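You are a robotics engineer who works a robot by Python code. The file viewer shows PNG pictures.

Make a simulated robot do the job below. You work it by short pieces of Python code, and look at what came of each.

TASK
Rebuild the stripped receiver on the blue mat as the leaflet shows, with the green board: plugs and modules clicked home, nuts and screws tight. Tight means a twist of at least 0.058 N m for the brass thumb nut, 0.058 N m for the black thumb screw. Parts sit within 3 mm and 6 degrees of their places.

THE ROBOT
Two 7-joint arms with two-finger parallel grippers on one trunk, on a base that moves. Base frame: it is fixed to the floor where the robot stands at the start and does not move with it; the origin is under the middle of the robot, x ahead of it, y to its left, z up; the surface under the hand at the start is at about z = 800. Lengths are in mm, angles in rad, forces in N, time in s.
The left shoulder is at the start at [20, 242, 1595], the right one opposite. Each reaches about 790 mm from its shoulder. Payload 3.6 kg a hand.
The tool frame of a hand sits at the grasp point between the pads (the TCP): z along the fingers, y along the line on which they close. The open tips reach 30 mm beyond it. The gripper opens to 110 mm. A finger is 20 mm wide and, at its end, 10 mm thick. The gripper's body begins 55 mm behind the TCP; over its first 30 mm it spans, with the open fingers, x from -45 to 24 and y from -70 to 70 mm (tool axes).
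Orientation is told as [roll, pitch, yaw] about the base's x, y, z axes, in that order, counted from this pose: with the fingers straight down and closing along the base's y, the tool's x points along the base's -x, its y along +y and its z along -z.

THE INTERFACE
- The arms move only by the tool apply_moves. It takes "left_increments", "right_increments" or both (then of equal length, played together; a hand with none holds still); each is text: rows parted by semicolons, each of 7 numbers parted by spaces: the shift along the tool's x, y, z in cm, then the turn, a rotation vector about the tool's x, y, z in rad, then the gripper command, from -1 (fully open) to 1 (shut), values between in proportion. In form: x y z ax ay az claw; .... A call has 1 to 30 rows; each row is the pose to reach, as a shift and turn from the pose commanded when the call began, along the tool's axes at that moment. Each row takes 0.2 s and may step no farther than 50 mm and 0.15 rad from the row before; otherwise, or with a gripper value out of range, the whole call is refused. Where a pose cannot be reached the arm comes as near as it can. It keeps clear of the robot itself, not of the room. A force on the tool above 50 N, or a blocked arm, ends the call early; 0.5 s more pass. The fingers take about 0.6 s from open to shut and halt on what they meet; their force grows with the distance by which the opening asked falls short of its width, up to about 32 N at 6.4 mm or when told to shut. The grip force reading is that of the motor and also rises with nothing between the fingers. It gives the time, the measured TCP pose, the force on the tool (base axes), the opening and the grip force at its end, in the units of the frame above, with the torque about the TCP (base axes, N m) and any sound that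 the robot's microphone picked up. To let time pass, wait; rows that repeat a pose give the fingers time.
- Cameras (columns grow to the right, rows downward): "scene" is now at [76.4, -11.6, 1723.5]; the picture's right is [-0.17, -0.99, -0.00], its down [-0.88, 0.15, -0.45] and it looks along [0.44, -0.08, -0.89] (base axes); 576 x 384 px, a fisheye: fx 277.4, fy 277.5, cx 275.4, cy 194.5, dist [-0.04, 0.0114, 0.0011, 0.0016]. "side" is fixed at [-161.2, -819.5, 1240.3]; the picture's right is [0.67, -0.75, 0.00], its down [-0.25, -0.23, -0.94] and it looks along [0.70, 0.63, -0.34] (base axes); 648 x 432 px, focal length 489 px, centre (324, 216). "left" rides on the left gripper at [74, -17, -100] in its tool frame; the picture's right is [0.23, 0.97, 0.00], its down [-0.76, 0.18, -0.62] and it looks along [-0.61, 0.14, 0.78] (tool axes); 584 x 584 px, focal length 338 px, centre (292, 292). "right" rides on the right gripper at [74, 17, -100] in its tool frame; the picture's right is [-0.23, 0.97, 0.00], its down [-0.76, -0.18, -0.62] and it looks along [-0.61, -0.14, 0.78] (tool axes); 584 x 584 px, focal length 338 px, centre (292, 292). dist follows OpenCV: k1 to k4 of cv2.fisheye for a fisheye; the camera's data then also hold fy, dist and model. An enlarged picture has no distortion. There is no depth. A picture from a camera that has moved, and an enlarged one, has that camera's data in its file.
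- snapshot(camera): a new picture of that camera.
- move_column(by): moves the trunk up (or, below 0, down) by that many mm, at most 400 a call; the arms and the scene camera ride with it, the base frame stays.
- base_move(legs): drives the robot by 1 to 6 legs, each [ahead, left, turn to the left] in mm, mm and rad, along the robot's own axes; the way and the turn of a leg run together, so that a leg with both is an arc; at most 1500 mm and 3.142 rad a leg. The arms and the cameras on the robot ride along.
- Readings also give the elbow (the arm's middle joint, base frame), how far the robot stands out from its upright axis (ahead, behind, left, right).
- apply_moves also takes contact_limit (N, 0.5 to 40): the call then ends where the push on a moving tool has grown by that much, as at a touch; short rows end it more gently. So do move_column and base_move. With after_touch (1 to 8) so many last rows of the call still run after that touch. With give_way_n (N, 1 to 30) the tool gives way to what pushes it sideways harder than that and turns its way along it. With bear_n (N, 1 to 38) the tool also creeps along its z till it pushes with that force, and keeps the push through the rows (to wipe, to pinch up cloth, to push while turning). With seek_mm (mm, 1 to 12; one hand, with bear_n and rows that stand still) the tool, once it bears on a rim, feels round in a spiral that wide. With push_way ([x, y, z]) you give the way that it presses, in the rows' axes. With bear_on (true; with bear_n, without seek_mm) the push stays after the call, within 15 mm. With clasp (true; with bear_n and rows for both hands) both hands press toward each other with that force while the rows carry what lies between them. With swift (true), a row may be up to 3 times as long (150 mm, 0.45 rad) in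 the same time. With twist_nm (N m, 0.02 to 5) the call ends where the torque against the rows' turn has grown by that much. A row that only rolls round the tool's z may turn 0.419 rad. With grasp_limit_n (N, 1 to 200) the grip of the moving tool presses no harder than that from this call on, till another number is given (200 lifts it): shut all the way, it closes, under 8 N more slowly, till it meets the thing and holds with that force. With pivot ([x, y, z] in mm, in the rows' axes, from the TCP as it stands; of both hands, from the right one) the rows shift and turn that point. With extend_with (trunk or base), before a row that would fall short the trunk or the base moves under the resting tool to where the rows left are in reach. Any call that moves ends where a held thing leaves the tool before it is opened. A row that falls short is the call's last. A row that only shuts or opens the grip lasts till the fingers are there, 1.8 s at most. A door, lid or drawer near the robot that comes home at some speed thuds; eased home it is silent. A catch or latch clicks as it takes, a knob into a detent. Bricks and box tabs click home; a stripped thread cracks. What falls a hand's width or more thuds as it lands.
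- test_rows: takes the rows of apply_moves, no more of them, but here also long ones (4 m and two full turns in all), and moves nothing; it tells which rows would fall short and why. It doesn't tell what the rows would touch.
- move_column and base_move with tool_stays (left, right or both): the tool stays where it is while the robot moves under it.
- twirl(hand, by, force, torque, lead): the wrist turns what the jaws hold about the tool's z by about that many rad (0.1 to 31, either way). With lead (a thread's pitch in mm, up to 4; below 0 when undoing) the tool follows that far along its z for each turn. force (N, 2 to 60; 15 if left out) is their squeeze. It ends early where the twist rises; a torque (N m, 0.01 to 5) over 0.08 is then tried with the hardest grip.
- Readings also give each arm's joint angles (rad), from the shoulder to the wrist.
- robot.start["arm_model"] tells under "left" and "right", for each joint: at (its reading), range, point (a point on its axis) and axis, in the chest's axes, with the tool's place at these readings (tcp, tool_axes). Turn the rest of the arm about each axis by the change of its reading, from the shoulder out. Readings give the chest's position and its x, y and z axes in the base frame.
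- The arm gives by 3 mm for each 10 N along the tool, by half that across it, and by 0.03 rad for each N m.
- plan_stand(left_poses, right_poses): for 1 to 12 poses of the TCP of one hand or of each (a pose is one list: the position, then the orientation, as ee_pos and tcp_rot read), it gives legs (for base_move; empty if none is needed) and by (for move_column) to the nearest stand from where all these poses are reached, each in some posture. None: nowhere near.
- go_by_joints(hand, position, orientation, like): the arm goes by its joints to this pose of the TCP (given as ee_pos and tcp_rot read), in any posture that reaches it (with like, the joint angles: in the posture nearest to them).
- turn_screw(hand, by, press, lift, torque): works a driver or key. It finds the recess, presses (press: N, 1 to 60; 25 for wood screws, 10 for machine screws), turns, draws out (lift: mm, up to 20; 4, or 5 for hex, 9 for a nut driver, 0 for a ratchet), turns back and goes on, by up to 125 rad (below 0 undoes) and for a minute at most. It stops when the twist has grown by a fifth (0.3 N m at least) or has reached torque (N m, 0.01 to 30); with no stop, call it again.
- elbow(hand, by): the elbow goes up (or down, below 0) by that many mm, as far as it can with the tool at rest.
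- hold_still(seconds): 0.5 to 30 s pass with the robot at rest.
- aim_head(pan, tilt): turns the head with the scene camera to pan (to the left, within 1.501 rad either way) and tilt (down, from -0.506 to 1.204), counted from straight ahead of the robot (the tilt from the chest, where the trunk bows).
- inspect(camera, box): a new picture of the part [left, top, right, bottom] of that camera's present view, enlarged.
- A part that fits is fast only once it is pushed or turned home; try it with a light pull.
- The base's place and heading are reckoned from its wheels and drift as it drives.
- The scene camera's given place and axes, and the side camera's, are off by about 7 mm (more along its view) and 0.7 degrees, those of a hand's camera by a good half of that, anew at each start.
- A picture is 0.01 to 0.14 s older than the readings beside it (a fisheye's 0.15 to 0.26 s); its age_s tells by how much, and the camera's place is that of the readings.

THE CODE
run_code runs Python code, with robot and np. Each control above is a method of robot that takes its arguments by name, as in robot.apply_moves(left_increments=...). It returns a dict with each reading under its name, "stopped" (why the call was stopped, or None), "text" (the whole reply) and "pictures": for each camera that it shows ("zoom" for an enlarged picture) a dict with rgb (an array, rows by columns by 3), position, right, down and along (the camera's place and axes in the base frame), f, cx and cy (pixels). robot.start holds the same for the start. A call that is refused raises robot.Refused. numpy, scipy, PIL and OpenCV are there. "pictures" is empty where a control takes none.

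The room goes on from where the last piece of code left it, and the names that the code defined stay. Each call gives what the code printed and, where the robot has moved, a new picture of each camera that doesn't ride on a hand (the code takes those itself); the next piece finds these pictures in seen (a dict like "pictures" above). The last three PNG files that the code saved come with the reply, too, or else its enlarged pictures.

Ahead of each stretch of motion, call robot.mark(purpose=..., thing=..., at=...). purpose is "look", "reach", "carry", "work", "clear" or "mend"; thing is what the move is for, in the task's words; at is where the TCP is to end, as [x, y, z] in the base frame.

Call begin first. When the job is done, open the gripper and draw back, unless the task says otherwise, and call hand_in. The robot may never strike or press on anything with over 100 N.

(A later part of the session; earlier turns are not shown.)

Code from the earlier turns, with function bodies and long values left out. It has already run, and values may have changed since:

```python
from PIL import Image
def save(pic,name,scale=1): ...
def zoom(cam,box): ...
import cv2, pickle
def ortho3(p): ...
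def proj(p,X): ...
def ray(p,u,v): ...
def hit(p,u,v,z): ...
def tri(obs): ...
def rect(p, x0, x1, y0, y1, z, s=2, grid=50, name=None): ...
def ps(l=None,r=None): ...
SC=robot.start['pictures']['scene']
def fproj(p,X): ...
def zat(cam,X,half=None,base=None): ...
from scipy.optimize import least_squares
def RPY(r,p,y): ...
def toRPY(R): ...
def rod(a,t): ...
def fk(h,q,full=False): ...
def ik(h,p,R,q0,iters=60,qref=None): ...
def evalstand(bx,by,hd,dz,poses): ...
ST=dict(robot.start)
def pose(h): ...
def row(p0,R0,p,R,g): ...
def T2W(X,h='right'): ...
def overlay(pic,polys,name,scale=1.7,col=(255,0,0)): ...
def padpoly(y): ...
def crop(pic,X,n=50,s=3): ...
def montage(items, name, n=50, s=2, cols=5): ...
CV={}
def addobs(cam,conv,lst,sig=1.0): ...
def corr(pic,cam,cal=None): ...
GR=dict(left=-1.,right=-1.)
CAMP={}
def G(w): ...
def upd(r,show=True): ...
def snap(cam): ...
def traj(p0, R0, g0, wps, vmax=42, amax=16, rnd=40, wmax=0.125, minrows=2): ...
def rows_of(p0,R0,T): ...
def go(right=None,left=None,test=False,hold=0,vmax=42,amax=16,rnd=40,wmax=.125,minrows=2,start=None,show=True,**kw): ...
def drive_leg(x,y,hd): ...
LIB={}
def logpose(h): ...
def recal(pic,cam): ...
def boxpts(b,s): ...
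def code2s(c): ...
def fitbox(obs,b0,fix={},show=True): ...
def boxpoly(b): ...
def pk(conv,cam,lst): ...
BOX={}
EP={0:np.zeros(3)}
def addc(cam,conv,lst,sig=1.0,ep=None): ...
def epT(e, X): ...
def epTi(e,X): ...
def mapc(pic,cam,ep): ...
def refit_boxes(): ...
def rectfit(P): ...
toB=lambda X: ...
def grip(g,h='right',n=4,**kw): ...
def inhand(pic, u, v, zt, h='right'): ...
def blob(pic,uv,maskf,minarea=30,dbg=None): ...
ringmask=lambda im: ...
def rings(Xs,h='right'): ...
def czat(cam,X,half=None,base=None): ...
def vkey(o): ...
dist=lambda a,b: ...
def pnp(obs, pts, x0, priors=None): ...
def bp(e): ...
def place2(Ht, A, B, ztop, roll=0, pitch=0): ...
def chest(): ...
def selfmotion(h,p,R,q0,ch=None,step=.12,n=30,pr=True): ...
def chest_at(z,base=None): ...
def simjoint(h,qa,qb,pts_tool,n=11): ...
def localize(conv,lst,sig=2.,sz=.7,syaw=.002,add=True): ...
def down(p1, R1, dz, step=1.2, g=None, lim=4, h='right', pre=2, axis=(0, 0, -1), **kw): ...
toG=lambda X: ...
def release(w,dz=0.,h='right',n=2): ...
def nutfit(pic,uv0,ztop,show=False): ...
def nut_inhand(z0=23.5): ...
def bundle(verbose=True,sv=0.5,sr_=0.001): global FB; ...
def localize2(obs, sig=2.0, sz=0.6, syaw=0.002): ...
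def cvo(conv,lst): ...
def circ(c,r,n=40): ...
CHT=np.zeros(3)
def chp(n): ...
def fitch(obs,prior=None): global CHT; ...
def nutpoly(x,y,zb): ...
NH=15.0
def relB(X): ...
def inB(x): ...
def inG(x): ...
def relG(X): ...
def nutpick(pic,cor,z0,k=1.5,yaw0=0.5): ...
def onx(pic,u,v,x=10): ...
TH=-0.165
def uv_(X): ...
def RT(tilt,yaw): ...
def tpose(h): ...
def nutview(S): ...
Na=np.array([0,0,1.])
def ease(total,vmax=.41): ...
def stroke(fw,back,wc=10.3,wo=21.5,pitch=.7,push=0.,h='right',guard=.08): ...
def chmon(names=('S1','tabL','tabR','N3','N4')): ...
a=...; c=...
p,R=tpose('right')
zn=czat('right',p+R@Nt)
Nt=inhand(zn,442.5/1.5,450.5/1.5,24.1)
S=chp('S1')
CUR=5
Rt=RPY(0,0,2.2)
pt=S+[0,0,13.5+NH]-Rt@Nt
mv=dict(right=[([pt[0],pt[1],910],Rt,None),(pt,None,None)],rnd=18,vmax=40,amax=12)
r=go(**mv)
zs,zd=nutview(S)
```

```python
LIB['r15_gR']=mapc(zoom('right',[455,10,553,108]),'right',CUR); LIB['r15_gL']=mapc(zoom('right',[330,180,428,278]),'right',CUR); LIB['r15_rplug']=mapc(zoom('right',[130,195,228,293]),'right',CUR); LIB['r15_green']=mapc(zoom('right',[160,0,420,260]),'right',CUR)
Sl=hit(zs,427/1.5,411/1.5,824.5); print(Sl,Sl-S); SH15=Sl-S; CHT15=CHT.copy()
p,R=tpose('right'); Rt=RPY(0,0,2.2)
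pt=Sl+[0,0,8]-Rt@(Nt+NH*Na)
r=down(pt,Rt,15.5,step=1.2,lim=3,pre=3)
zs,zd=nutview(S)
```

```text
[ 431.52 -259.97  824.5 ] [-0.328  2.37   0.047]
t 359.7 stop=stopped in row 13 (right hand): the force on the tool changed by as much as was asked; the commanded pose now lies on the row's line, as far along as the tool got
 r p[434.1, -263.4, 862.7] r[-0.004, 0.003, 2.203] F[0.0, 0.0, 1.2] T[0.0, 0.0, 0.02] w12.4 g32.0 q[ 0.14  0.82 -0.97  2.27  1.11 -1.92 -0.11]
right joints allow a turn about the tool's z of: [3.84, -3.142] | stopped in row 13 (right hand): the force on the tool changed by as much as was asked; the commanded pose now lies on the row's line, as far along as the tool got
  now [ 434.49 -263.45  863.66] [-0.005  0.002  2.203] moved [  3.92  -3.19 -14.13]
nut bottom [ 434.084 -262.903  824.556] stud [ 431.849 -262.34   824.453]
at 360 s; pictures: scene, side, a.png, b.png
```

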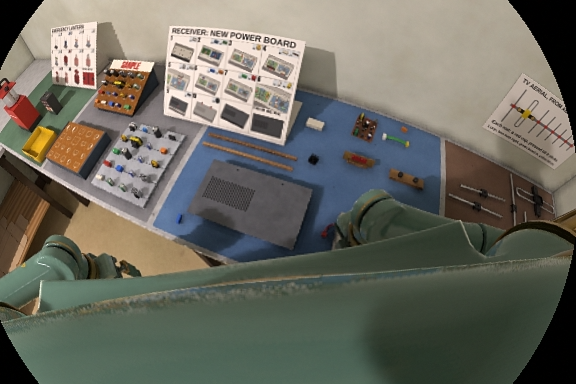

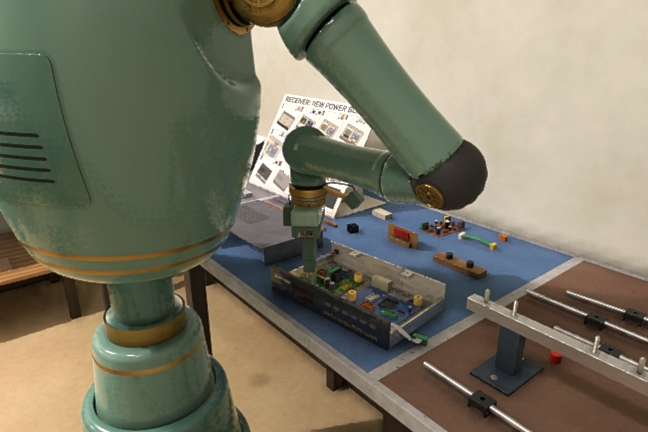

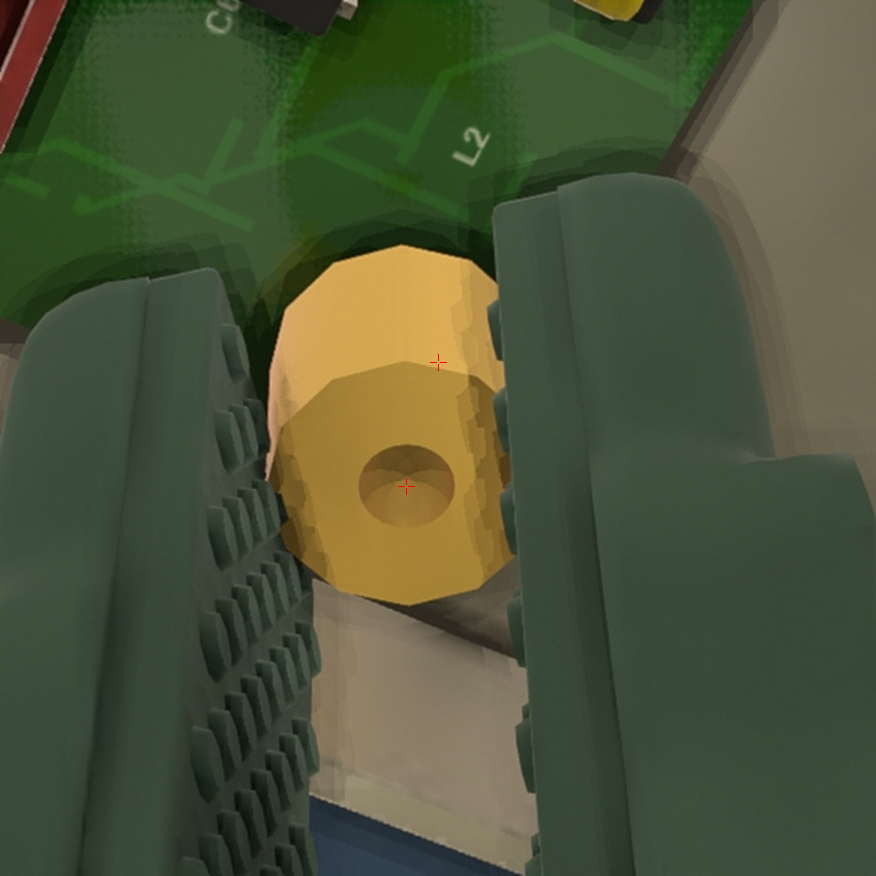

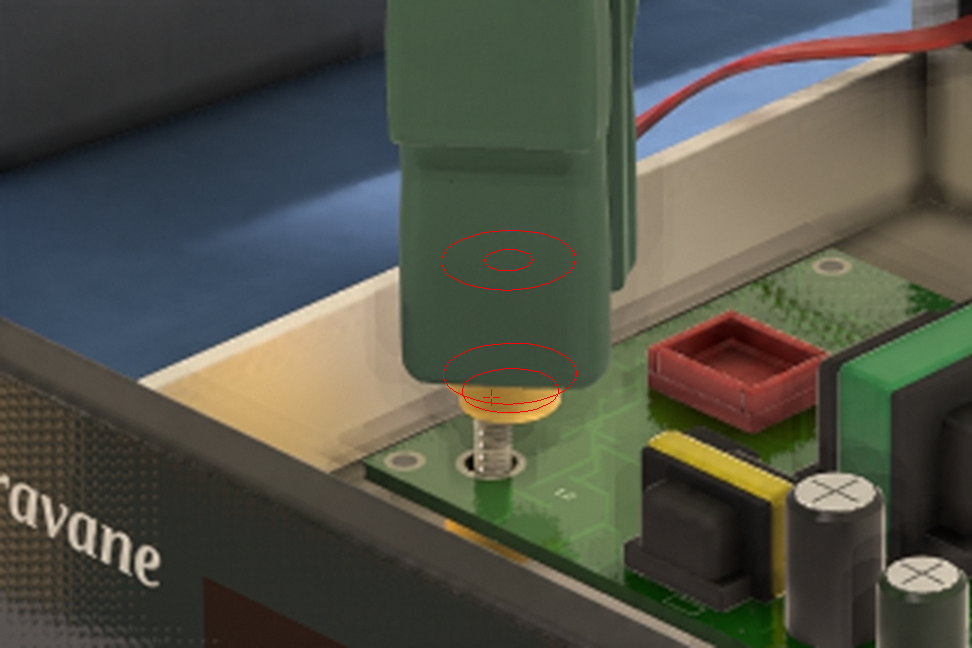

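```python
def rectarr(p,c,half,z,s=8):
    n=int(2*half*s); xs=c[0]+half-(np.arange(n)+.5)/s; ys=c[1]+half-(np.arange(n)+.5)/s
    Xg,Yg=np.meshgrid(xs,ys,indexing='ij'); uv=proj(p,np.stack([Xg,Yg,np.full_like(Xg,z)],-1)).astype(np.float32)
    return cv2.remap(np.asarray(p['rgb']).astype(np.uint8),uv[...,0]-.5,uv[...,1]-.5,cv2.INTER_CUBIC)
def regshift(pa,pb,c,half,z,rng=5,s=8):
    A=rectarr(pa,c,half,z,s); B=rectarr(pb,c,half+rng,z,s)
    f=lambda I:(lambda g:g-cv2.GaussianBlur(g,(0,0),8))(cv2.GaussianBlur(I.astype(np.float32).mean(2),(0,0),1.5))
    m=cv2.matchTemplate(f(B),f(A),cv2.TM_CCOEFF_NORMED); i,j=np.unravel_index(m.argmax(),m.shape)
    d=-np.array([i-rng*s,j-rng*s])/s; print('  shift',d,'score %.2f'%m.max()); return np.r_[d,0]
cL=hit(zs,471/1.5,147/1.5,815.9)
d=regshift(LIB['r15'],zs,cL,5,815.9)
p,R=tpose('right'); Nb=p+R@(Nt+NH*Na); print('stud - nut',Sl+d-Nb,(Sl+d-Nb)[:2]@[.67,-.75])
```

```text
shift [ 1.5 -1.5] score 0.58
stud - nut [-1.064  1.433 -0.056] -1.7875838255734857
at 360 s; pictures: none, as the robot has not moved
```

```python
r=down(p+[-1.15,1.5,1.0],R,8.5,step=1.0,lim=3,pre=3)
zs,zd=nutview(S)
```

```text
t 362.2 stop=stopped in row 10 (right hand): the force on the tool changed by as much as was asked; the commanded pose now lies on the row's line, as far along as the tool got
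 r p[432.6, -260.8, 857.8] r[-0.004, 0.003, 2.203] F[-0.9, -0.8, -1.3] T[0.01, -0.01, -0.03] w12.4 g32.5 q[ 0.13  0.82 -0.98  2.26  1.09 -1.91 -0.12]
right joints allow a turn about the tool's z of: [3.84, -3.142] | stopped in row 10 (right hand): the force on the tool changed by as much as was asked; the commanded pose now lies on the row's line, as far along as the tool got
  now [ 432.95 -261.36  857.6 ] [-0.005  0.001  2.203] moved [-1.54  2.09 -6.06]
nut bottom [ 432.553 -260.791  818.498] stud [ 431.849 -262.34   824.453]
at 362 s; pictures: scene, side, a.png, b.png
```

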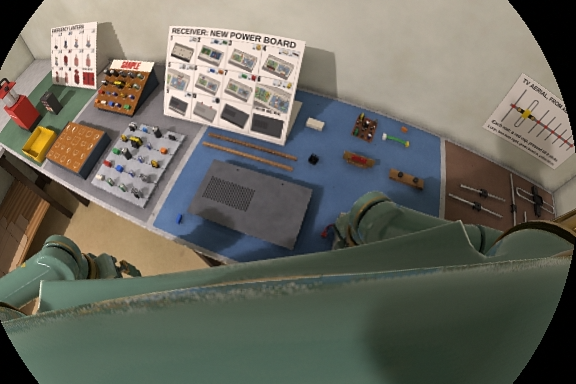

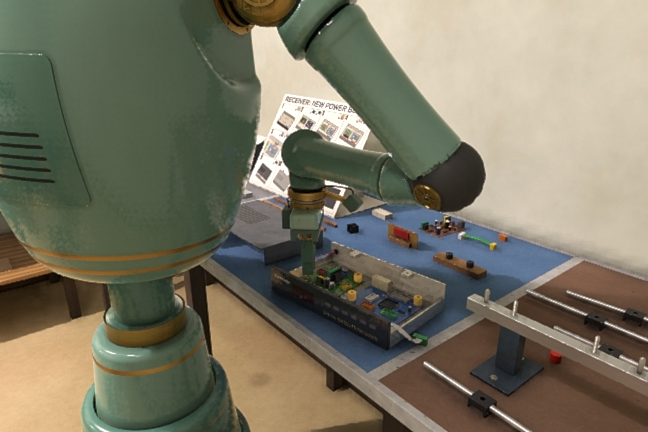

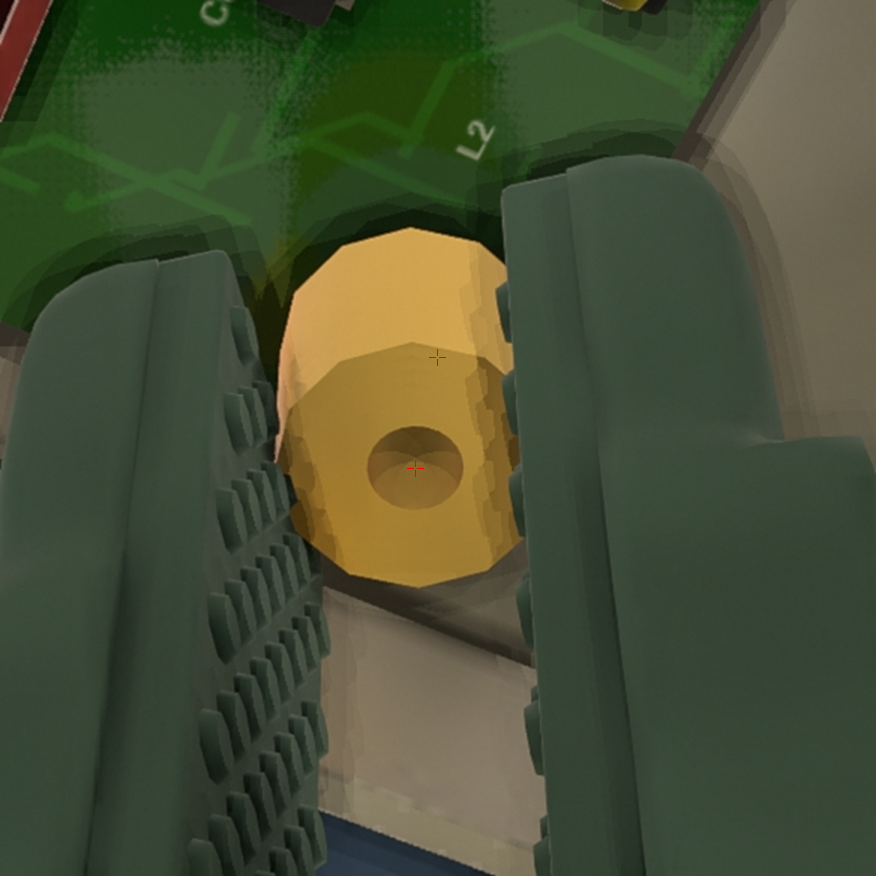

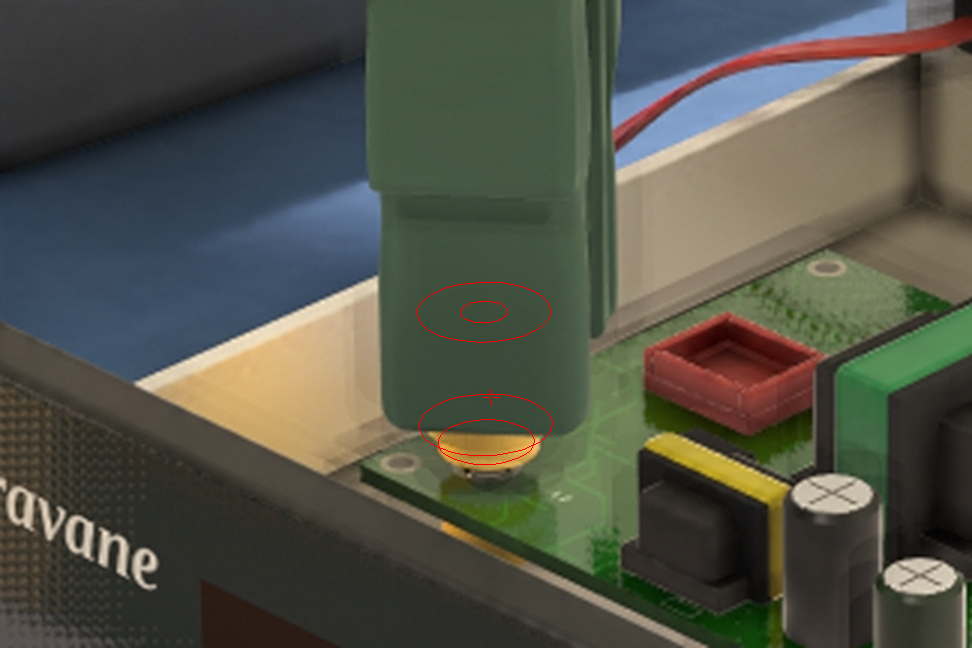

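```python
robot.mark(purpose='work',thing='brass thumb nut',at=[432,-262,855])
print(robot.test_rows(right_increments='0 0 0 0 0 3.1 1; 0 0 0 0 0 0.7 1; 0 0 0 0 0 -1.6 1')['text'])
r=stroke(3.1,4.7,push=.2,wo=21)
for i in range(4):
    if r['stopped']: break
    r=stroke(4.7,4.7 if i<3 else 3.0,wo=21)
zs,zd=nutview(S)
```

```text
every row is in reach
turn t 364.9 None [0.3, 2.1, -2.7] [0.04, -0.04, -0.02] 12.4 [0.003, -0.003, -0.909] [433.1, -260.4, 857.7] []
back t 368.6 None [0.005, 0.0, -2.481] [ 0.39  0.89 -1.28  2.26  1.1  -1.78 -1.6 ] []
turn t 372.1 None [2.6, 0.2, 0.4] [0.01, -0.08, 0.0] 12.5 [0.001, -0.008, -0.914] [432.2, -261.5, 858.3] []
back t 375.5 None [0.003, 0.005, -2.483] [ 0.39  0.89 -1.29  2.26  1.09 -1.77 -1.6 ] []
turn t 379.2 None [0.2, -0.9, 1.1] [0.04, -0.03, -0.01] 12.4 [-0.002, -0.006, -0.909] [432.7, -262.2, 857.5] []
back t 382.5 None [0.004, 0.004, -2.479] [ 0.4   0.89 -1.3   2.25  1.09 -1.77 -1.61] []
turn t 386.3 None [-1.1, -0.5, -0.1] [0.0, 0.05, 0.03] 12.6 [0.007, -0.002, -0.91] [432.1, -260.1, 856.9] []
back t 389.8 None [0.006, 0.002, -2.484] [ 0.42  0.89 -1.31  2.25  1.1  -1.77 -1.6 ] []
turn t 393.6 None [1.6, 1.2, 0.9] [-0.01, 0.02, 0.01] 12.7 [0.002, -0.004, -0.908] [432.5, -260.5, 856.5] []
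back t 396.2 None [-0.003, 0.004, 2.1] [ 0.18  0.83 -1.03  2.25  1.09 -1.88  0.  ] []
nut bottom [ 432.317 -261.509  817.302] stud [ 431.849 -262.34   824.453]
at 396 s; pictures: scene, side, a.png, b.png
```

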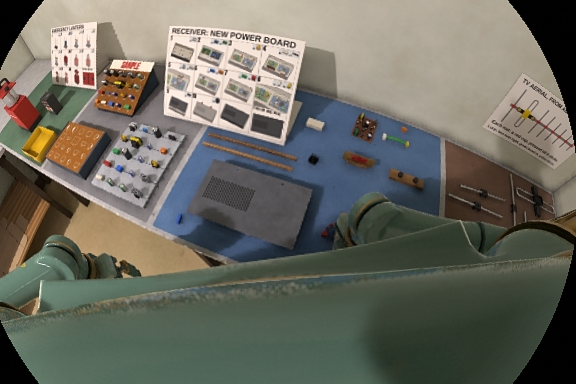

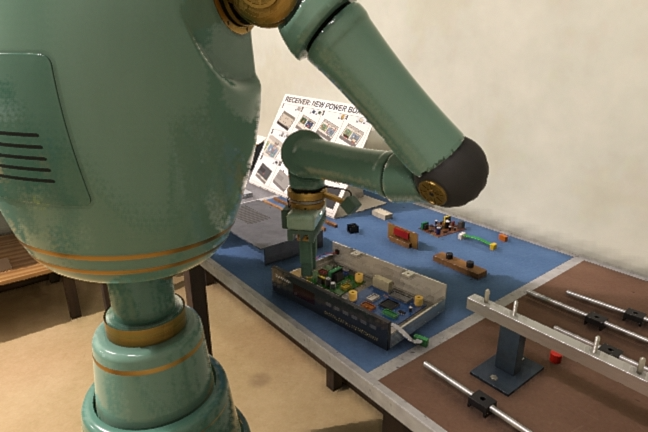

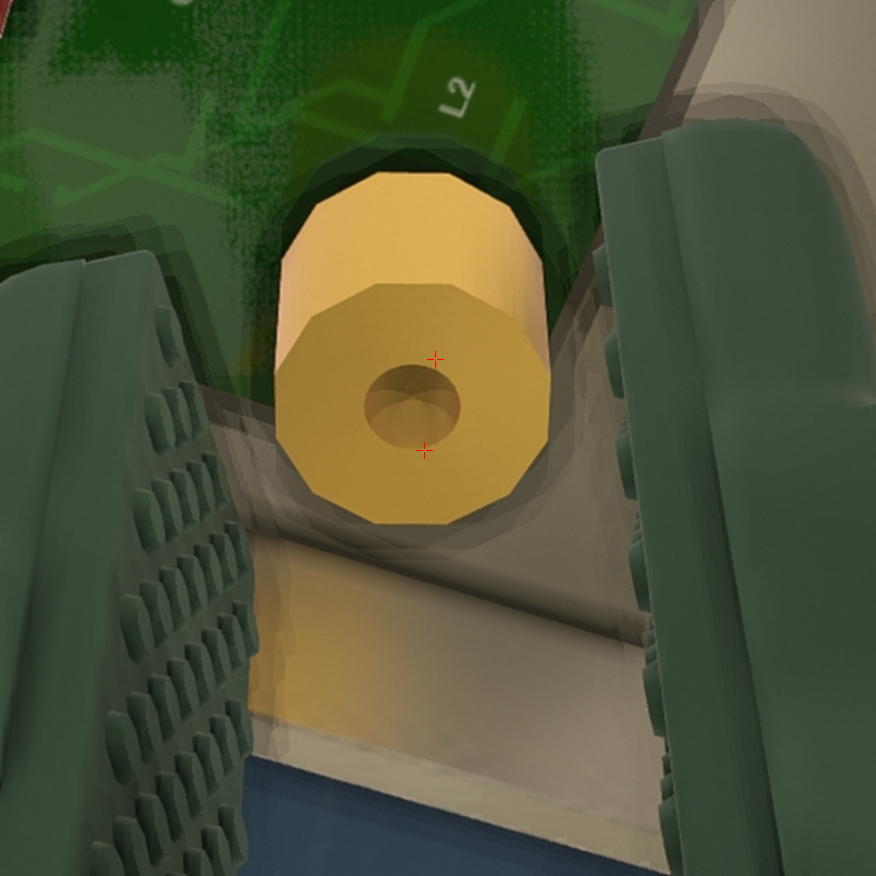

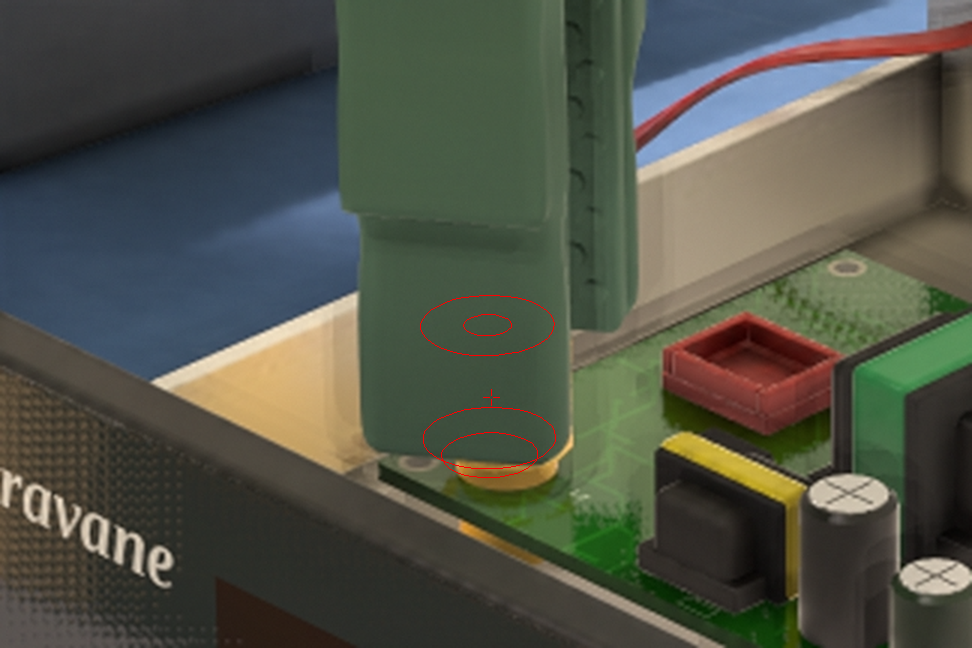

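```python
r=upd(robot.twirl(hand='right',by=8,force=15,torque=0.09,lead=0.55))
GR['right']=G(ST['right_gripper_width'])
chmon(('N1','tabL','tabR','N3','N4','N2'))
```

```text
t 410.9 stop=the twist at the wrist rose to the torque asked for
 r p[433.4, -261.3, 856.1] r[-0.004, -0.004, -0.599] F[-0.1, -0.3, 1.2] T[0.01, -0.02, -0.01] w21.4 g0.1 q[-0.27  0.41 -0.44  2.25  0.97 -2.19  2.31]
fingers rolled: 2.95 | strokes: 3 | stopped: the twist at the wrist rose to the torque asked for
at 411 s; pictures: scene, side, b.png
```

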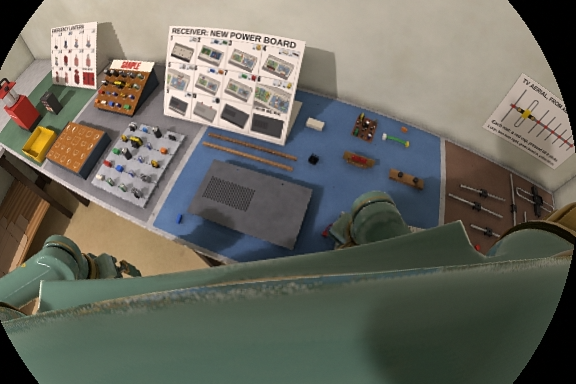

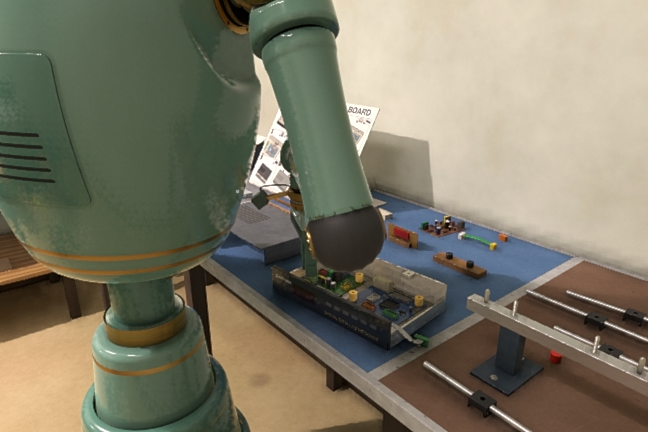

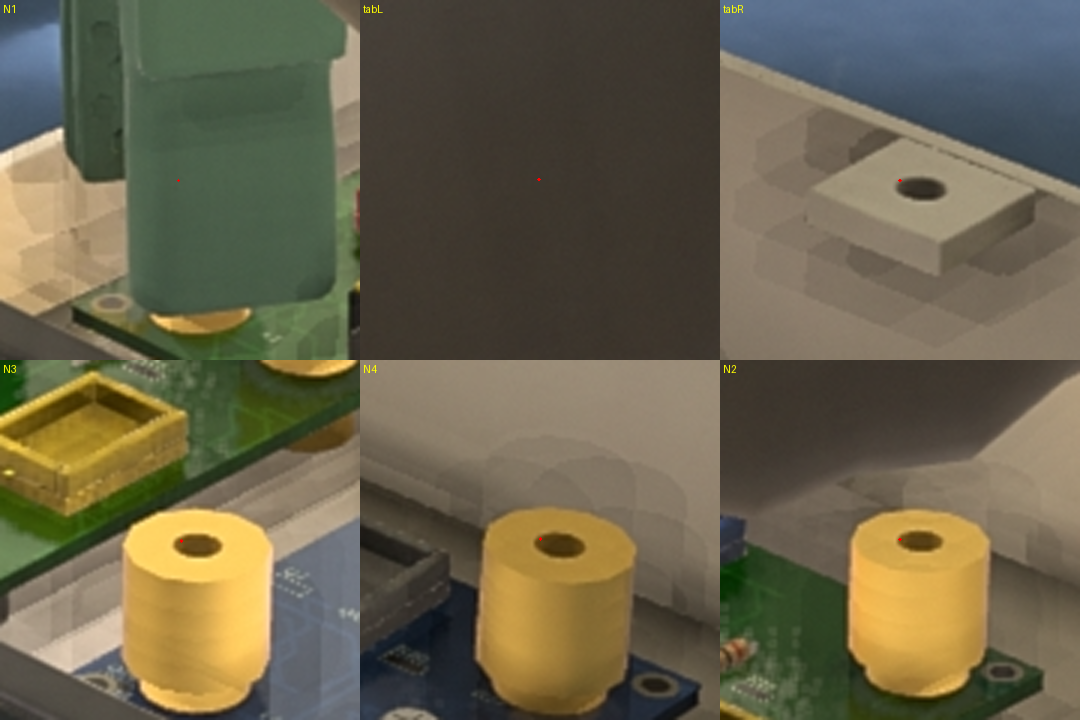

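```python
fitch([CV['s1'](u,v) for u,v in [(920.5,188),(198,545),(560,545),(920,541)]])
full=mapc(snap('right'),'right',CUR); p,R=tpose('right')
for u,v in [(75,613),(880,480)]:
    o,d=ray(full,u/1.6,v/1.6); o=R.T@(o-p); d=R.T@d; print('body corner',o+d*(24-o[0])/d[0],o+d*(-55-o[2])/d[2])
sl=mapc(LIB['S_left'],'scene',0); zl=mapc(LIB['sd_leaf'],'side',0)
print('leaflet bottom',uv_(hit(zl,357/1.7,714/1.7,800)),'base back',uv_(hit(zl,678/1.7,622/1.7,800)),'strut',uv_(hit(zl,537/1.7,578/1.7,802)))
zs0=mapc(dict(position=SC['position'],right=SC['right'],down=SC['down'],along=SC['along'],f=1117.7,cx=597.9,cy=654.6),'scene',0)
X,e=tri([(zs0,537,154),(zl,631/1.7,38/1.7)]); print('top right',uv_(X),e)
print('beige',uv_(np.r_[BOX['beige'][:2],800]))
a=mapc(LIB['R0_chA'],'right',0); b=mapc(LIB['sc_chFR'],'scene',0); 
I=Image.new('RGB',(1400,560)); I.paste(rect(a,355,435,-485,-385,811,7,grid=10),(0,0)); I.paste(rect(b,355,435,-485,-385,811,7,grid=10),(700,0)); I.save('a.png')
I=Image.new('RGB',(1168,1168))
for i,n in enumerate(['r9_gR','r9_gL','r15_gR','r15_gL']): I.paste(Image.fromarray(np.clip(LIB[n]['rgb'].astype(float)**.7*255**.3*1.1,0,255).astype(np.uint8)),(584*(i%2),584*(i//2)))
I.save('b.png')
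```

```text
chassis [ -4.927 -16.946  -0.065] res [-0.1 -0.6  0.2 -0.3 -0.2  0.4  0.1  0.6]
body corner [ 24.   -53.43 -56.34] [ 22.6  -55.36 -55.  ]
body corner [ 24.     54.22  -56.576] [ 22.345  55.465 -55.   ]
leaflet bottom [732.1  48.6 800. ] base back [920.   45.8 800. ] strut [910.5 128.5 802. ]
top right [ 873.4   42.7 1065.4] [0.021711401067622305, 0.021711401067391358]
beige [835.2 -20.  800. ]
at 411 s; pictures: a.png, b.png
```

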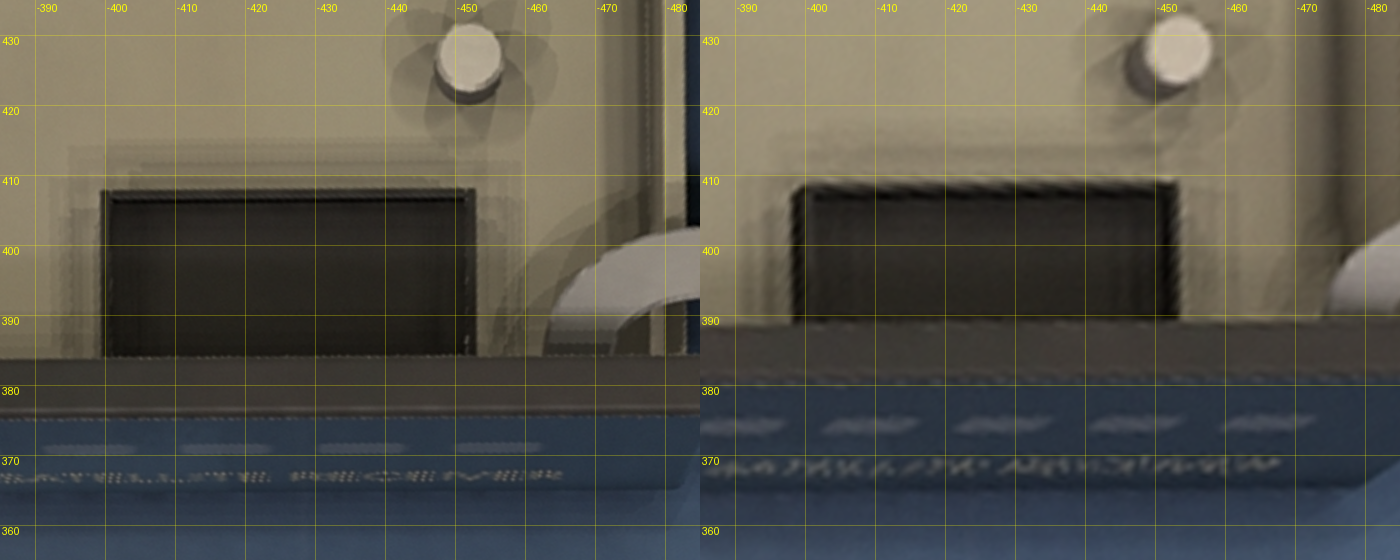

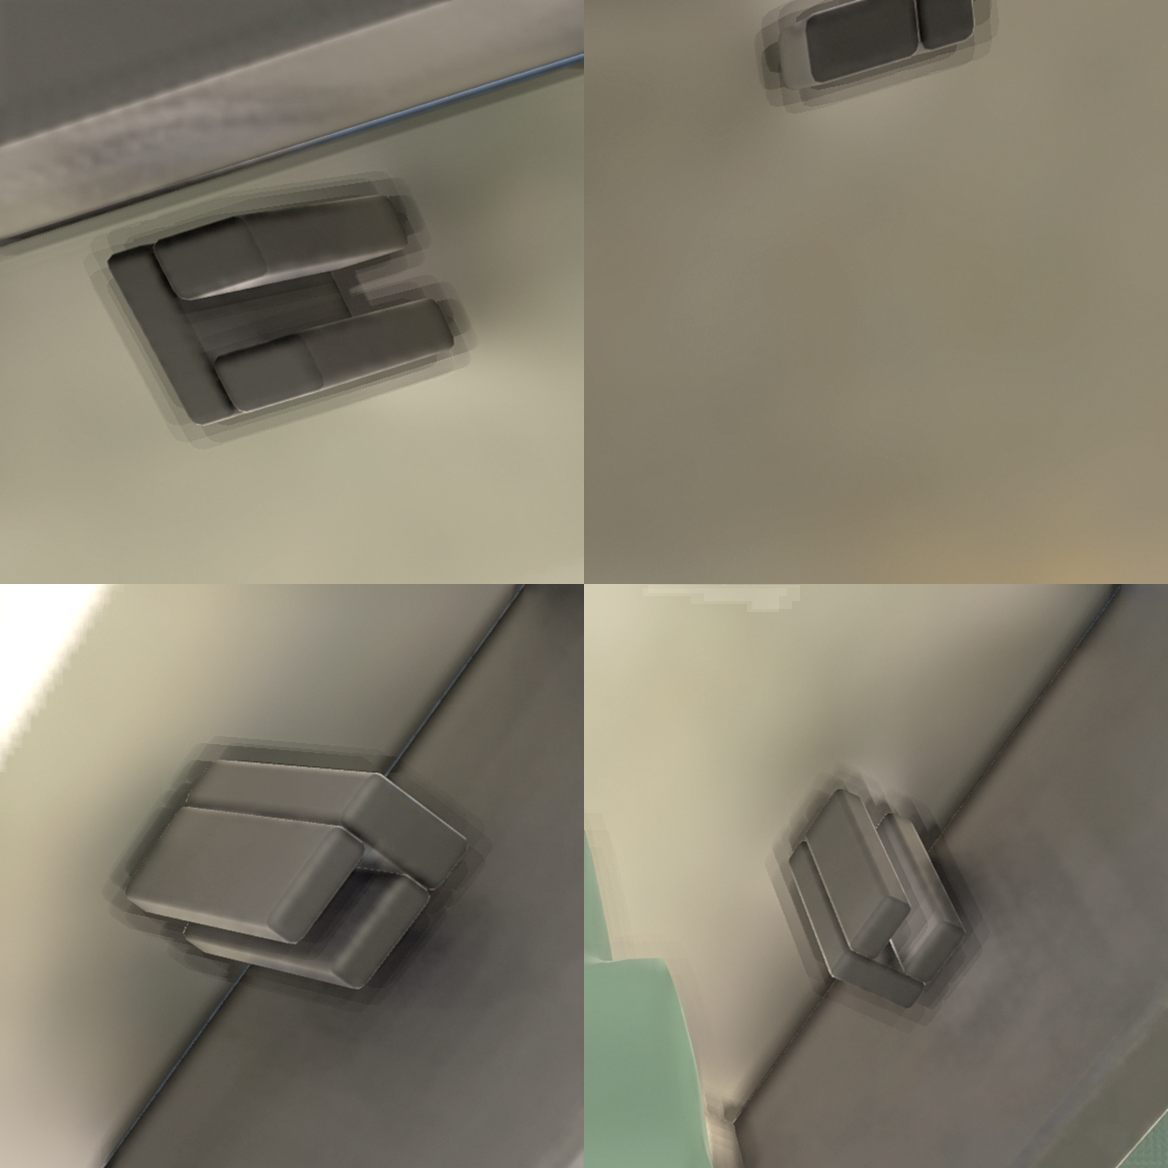

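```python
bb=BOX['beige']; robot.mark(purpose='reach',thing='beige module',at=[float(bb[0]),float(bb[1]),837.5])
p,R=tpose('right')
mv=dict(right=[([p[0],p[1],906],None,None),([600,-390,912],RPY(0,0,1.1),G(62))],rnd=24,vmax=40,amax=14,wmax=.14)
r=go(**mv)
r=upd(robot.base_move(legs=[[0,0,0.4]])); print(r['robot x, y, heading'],r['right_elbow'])
CUR=6; EP[6]=np.zeros(3)
Rg=RPY(0,0,np.pi+bb[2]); off=rod([0,0,1],TH)@[0,-30,0]
mv=dict(right=[(np.r_[bb[:2],885]+2*off,Rg,None),(np.r_[bb[:2],862]+.4*off,Rg,None)],rnd=24,vmax=42,amax=13,wmax=.14)
go(**mv,test=True)
go(right=[(np.r_[bb[:2],885]+2*off,Rg,None),(np.r_[bb[:2],836],Rg,None)],test=True)
```

```text
t 414.6 stop=None
 r p[600.5, -388.2, 911.8] r[0.002, 0.0, 1.109] F[0.3, -0.4, 1.5] T[-0.01, -0.02, -0.02] w62.5 g0.2 q[-0.03  0.77 -0.09  2.    1.51 -2.14  0.34]
right joints allow a turn about the tool's z of: [2.618, -3.316]
  r cam-pose [ 601.26 -390.4   910.87] [-0.     0.001  1.107] err [ 1.26 -0.4  -1.13]
t 416.2 stop=None
 r p[660.9, -200.2, 911.2] r[0.003, -0.001, 1.509] F[0.7, 0.2, -0.6] T[0.03, 0.0, 0.0] w62.5 g0.1 q[-0.03  0.77 -0.09  2.    1.51 -2.14  0.34]
[166.9, -145.6, 0.747] [512.6, -450.6, 1077.7]
14 rows: every row is in reach
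15 rows: every row is in reach
at 416 s; pictures: scene, side
```

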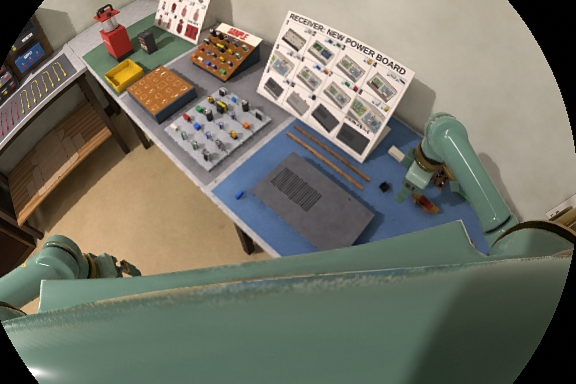

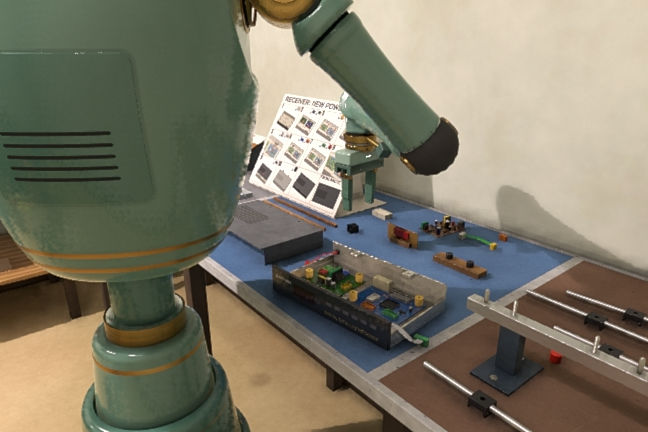

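```python
r=go(**mv); print(r['right_elbow'])
p,R=tpose('right')
zn=czat('right',np.r_[bb[:2],810],half=80); overlay(zn,boxpoly(bb),'a.png',1.6); save(CAMP['right'],'b.png',1.5)
sc=snap('scene'); zsc=czat('scene',p+[0,50,90],base=sc,half=60); save(zsc,'c.png',1.6)
```

```text
t 420.1 stop=None
 r p[817.3, -168.9, 860.8] r[-0.004, -0.005, 2.89] F[-0.5, -0.1, -0.5] T[0.02, -0.04, 0.0] w62.5 g0.0 q[ 0.51  0.64 -0.26  1.13  1.27 -1.84 -1.64]
right joints allow a turn about the tool's z of: [5.934, -1.396]
  r cam-pose [ 816.98 -168.88  860.86] [-0.004 -0.004  2.895] err [-1.57 -0.09 -1.14]
[581.6, -335.0, 1088.2]
at 420 s; pictures: scene, side, a.png, b.png, c.png
```

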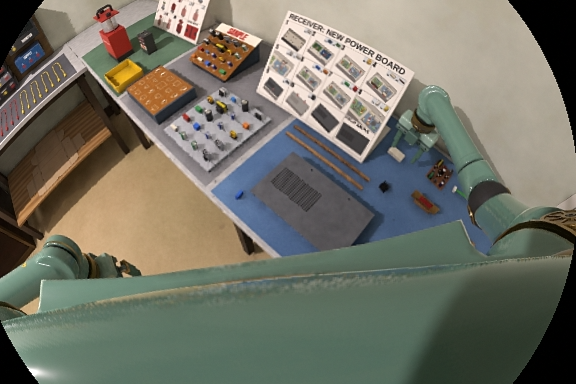

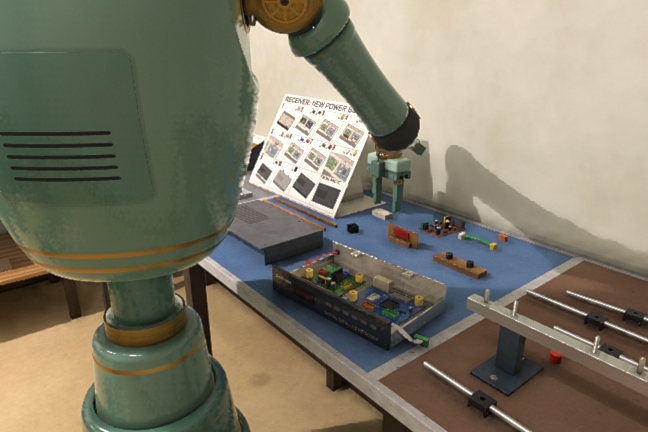

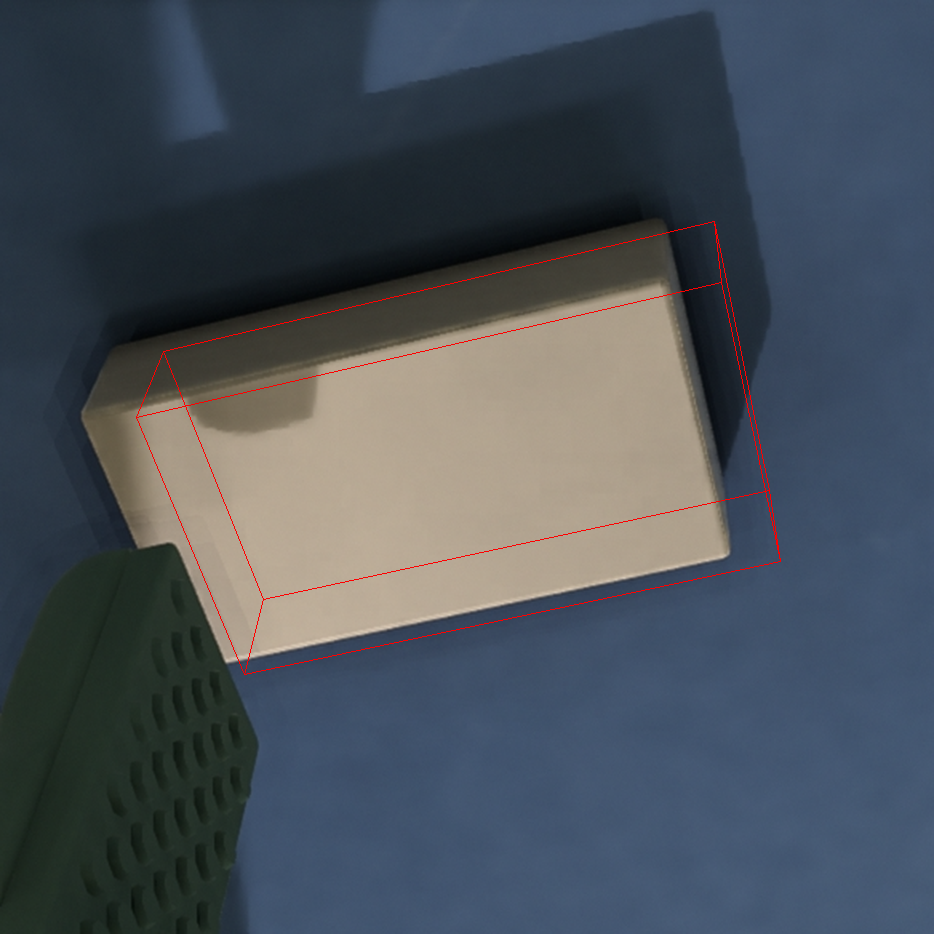

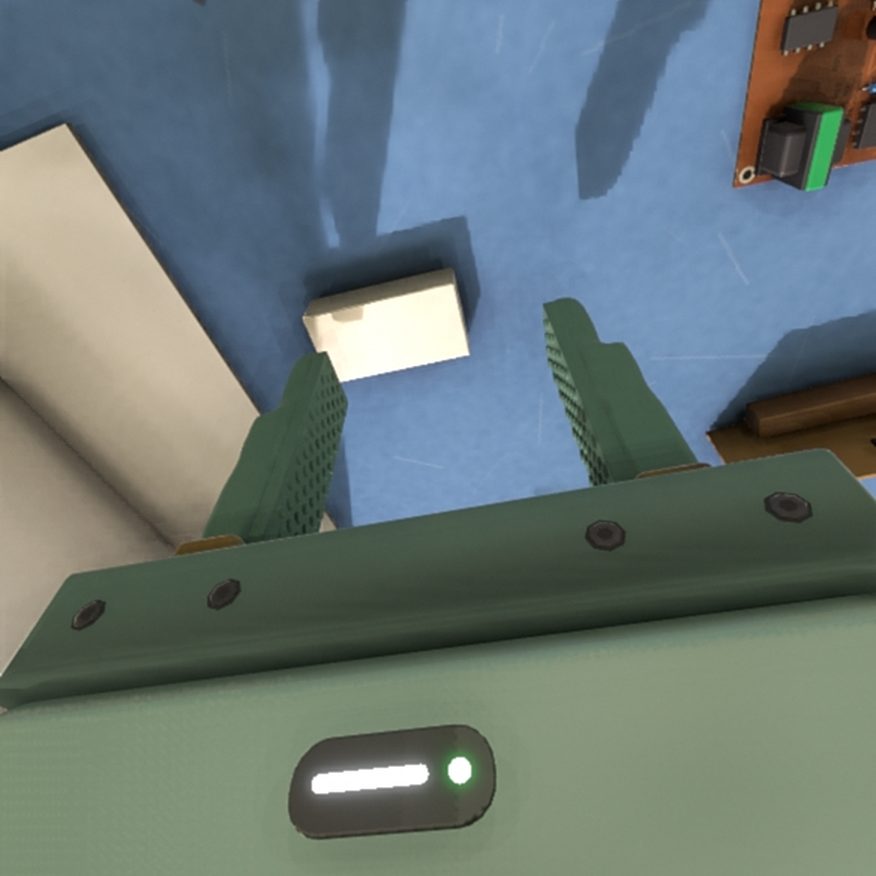

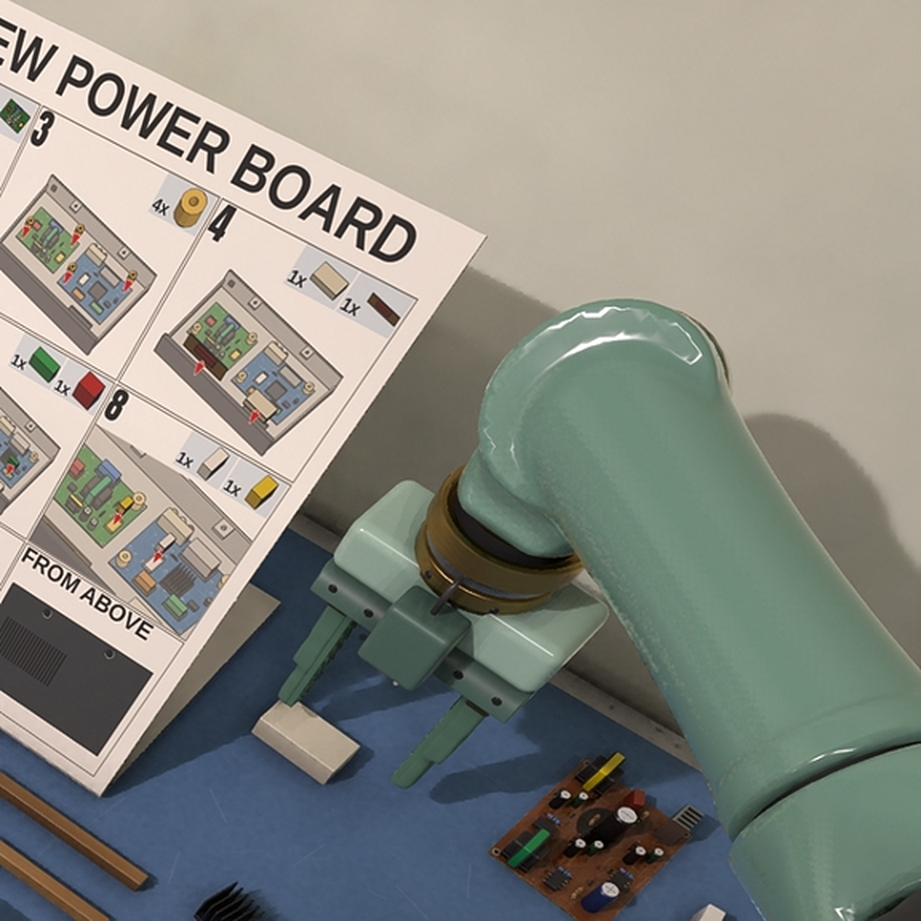

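```python
def boxpick(pic,d,b0,k,sz=.4,dims=.1,z0=None):
    ob=[(pic,u/k,v/k,c) for c,(u,v) in d.items()]; H=b0[6]-b0[5]; zz=b0[5] if z0 is None else z0
    def res(b):
        r=np.concatenate([proj(pic,boxpts(b,code2s(c)))-[u,v] for pic,u,v,c in ob])/1.5
        return np.r_[r,(b[3]-b0[3])/dims,(b[4]-b0[4])/dims,(b[6]-b[5]-H)/.15,(b[5]-zz)/sz]
    s=least_squares(res,np.array(b0,float)); print('  box',s.x.round(3),'res',s.fun.round(1)); return s.x
b=boxpick(zn,dict(BLT=(79,414),BRT=(672,278),FRT=(732,557),BRB=(665,216),BLB=(111,346)),bb,1.6,sz=1,dims=.2,z0=800.6)
Rg=RPY(0,0,np.pi+b[2]); pg=np.r_[b[:2],b[6]-7+30]
r=go(right=[(pg+[0,0,16],Rg,G(60)),(pg,None,None)],vmax=10,amax=6,rnd=10,contact_limit=4)
if not r['stopped']:
    r=grip(1.,n=1)
    zn=czat('right',np.r_[b[:2],810],half=90); overlay(zn,boxpoly(b),'a.png',1.6)
```

```text
box [ 823.173 -153.508   -0.245   25.698   49.414  801.648  814.757] res [ 0.7 -0.5 -1.  -0.3  0.2  0.5  0.1  0.2  0.1  0.2 -0.4  0.8  0.2  1. ]
t 421.9 stop=None
 r p[822.2, -153.0, 836.0] r[0.005, 0.001, 2.898] F[0.0, 0.5, -0.4] T[0.01, 0.0, 0.0] w60.6 g0.0 q[ 0.59  0.58 -0.3   0.97  1.18 -1.73 -1.72]
right joints allow a turn about the tool's z of: [5.76, -1.222]
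  r cam-pose [ 823.46 -153.47  837.06] [0.005 0.002 2.901] err [ 0.29  0.04 -0.7 ]
t 423.0 stop=None
 r p[822.2, -152.7, 836.2] r[0.005, 0.001, 2.898] F[-1.7, -0.3, -0.1] T[-0.04, 0.0, -0.03] w49.0 g32.5 q[ 0.59  0.57 -0.3   0.97  1.18 -1.73 -1.72]
right joints allow a turn about the tool's z of: [5.76, -1.222]
at 423 s; pictures: scene, side, a.png
```

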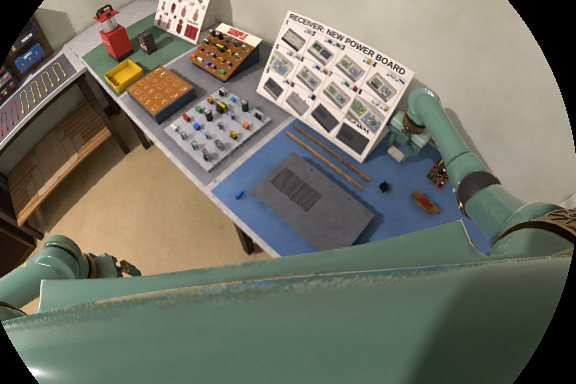

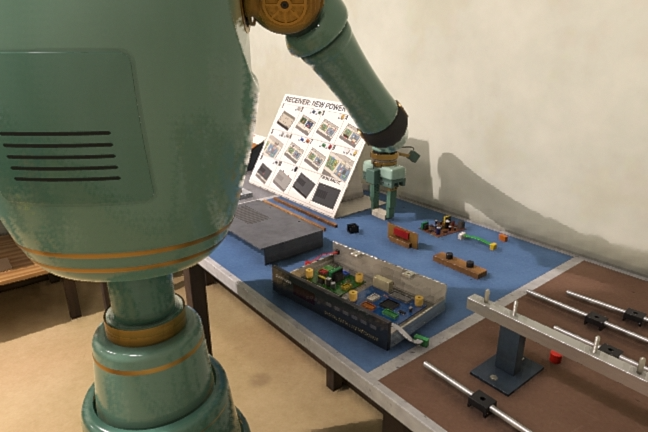

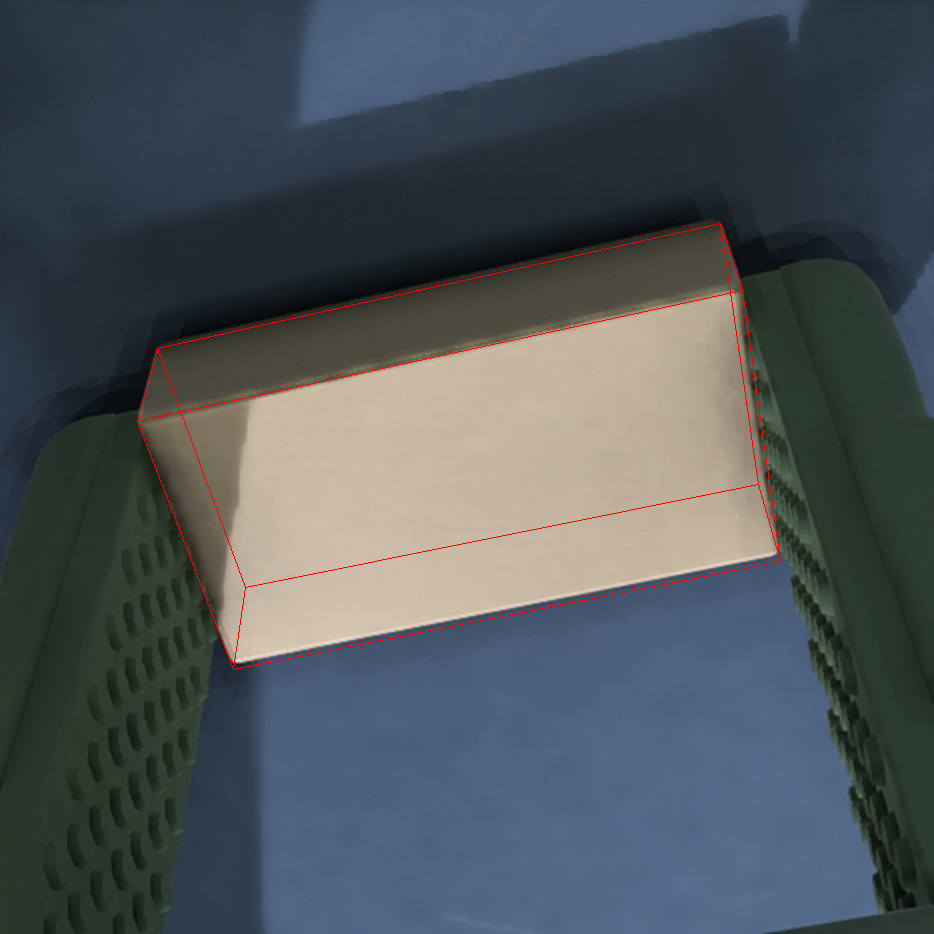

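```python
p,R=tpose('right'); print(p,toRPY(R))
pk=chp(np.array([393,-426.1,812.])); print(pk)
robot.mark(purpose='carry',thing='beige module',at=[float(pk[0]),float(pk[1]),840.])
vdir=np.array([-np.sin(TH),np.cos(TH),0]); udir=np.array([np.cos(TH),np.sin(TH),0])
W1=[(p+[0,0,25]-vdir*4,R,None),(p+[0,0,72]-vdir*30-udir*40,R,None)]
go(right=W1,test=True)
r=go(right=W1,rnd=20)
```

```text
[ 823.406 -153.204  837.347] [0.006 0.002 2.901]
[ 383.284 -439.212  812.   ]
5 rows: every row is in reach
t 424.4 stop=None
 r p[778.8, -178.6, 910.1] r[0.005, 0.003, 2.898] F[-0.7, -1.0, 0.3] T[-0.02, 0.03, 0.0] w49.0 g31.7 q[ 0.36  0.72 -0.18  1.5   1.46 -2.1  -1.35]
right joints allow a turn about the tool's z of: [6.109, -1.571]
  r cam-pose [ 778.26 -178.28  910.25] [0.005 0.004 2.901] err [-0.76 -2.06  0.9 ]
at 424 s; pictures: scene, side
```

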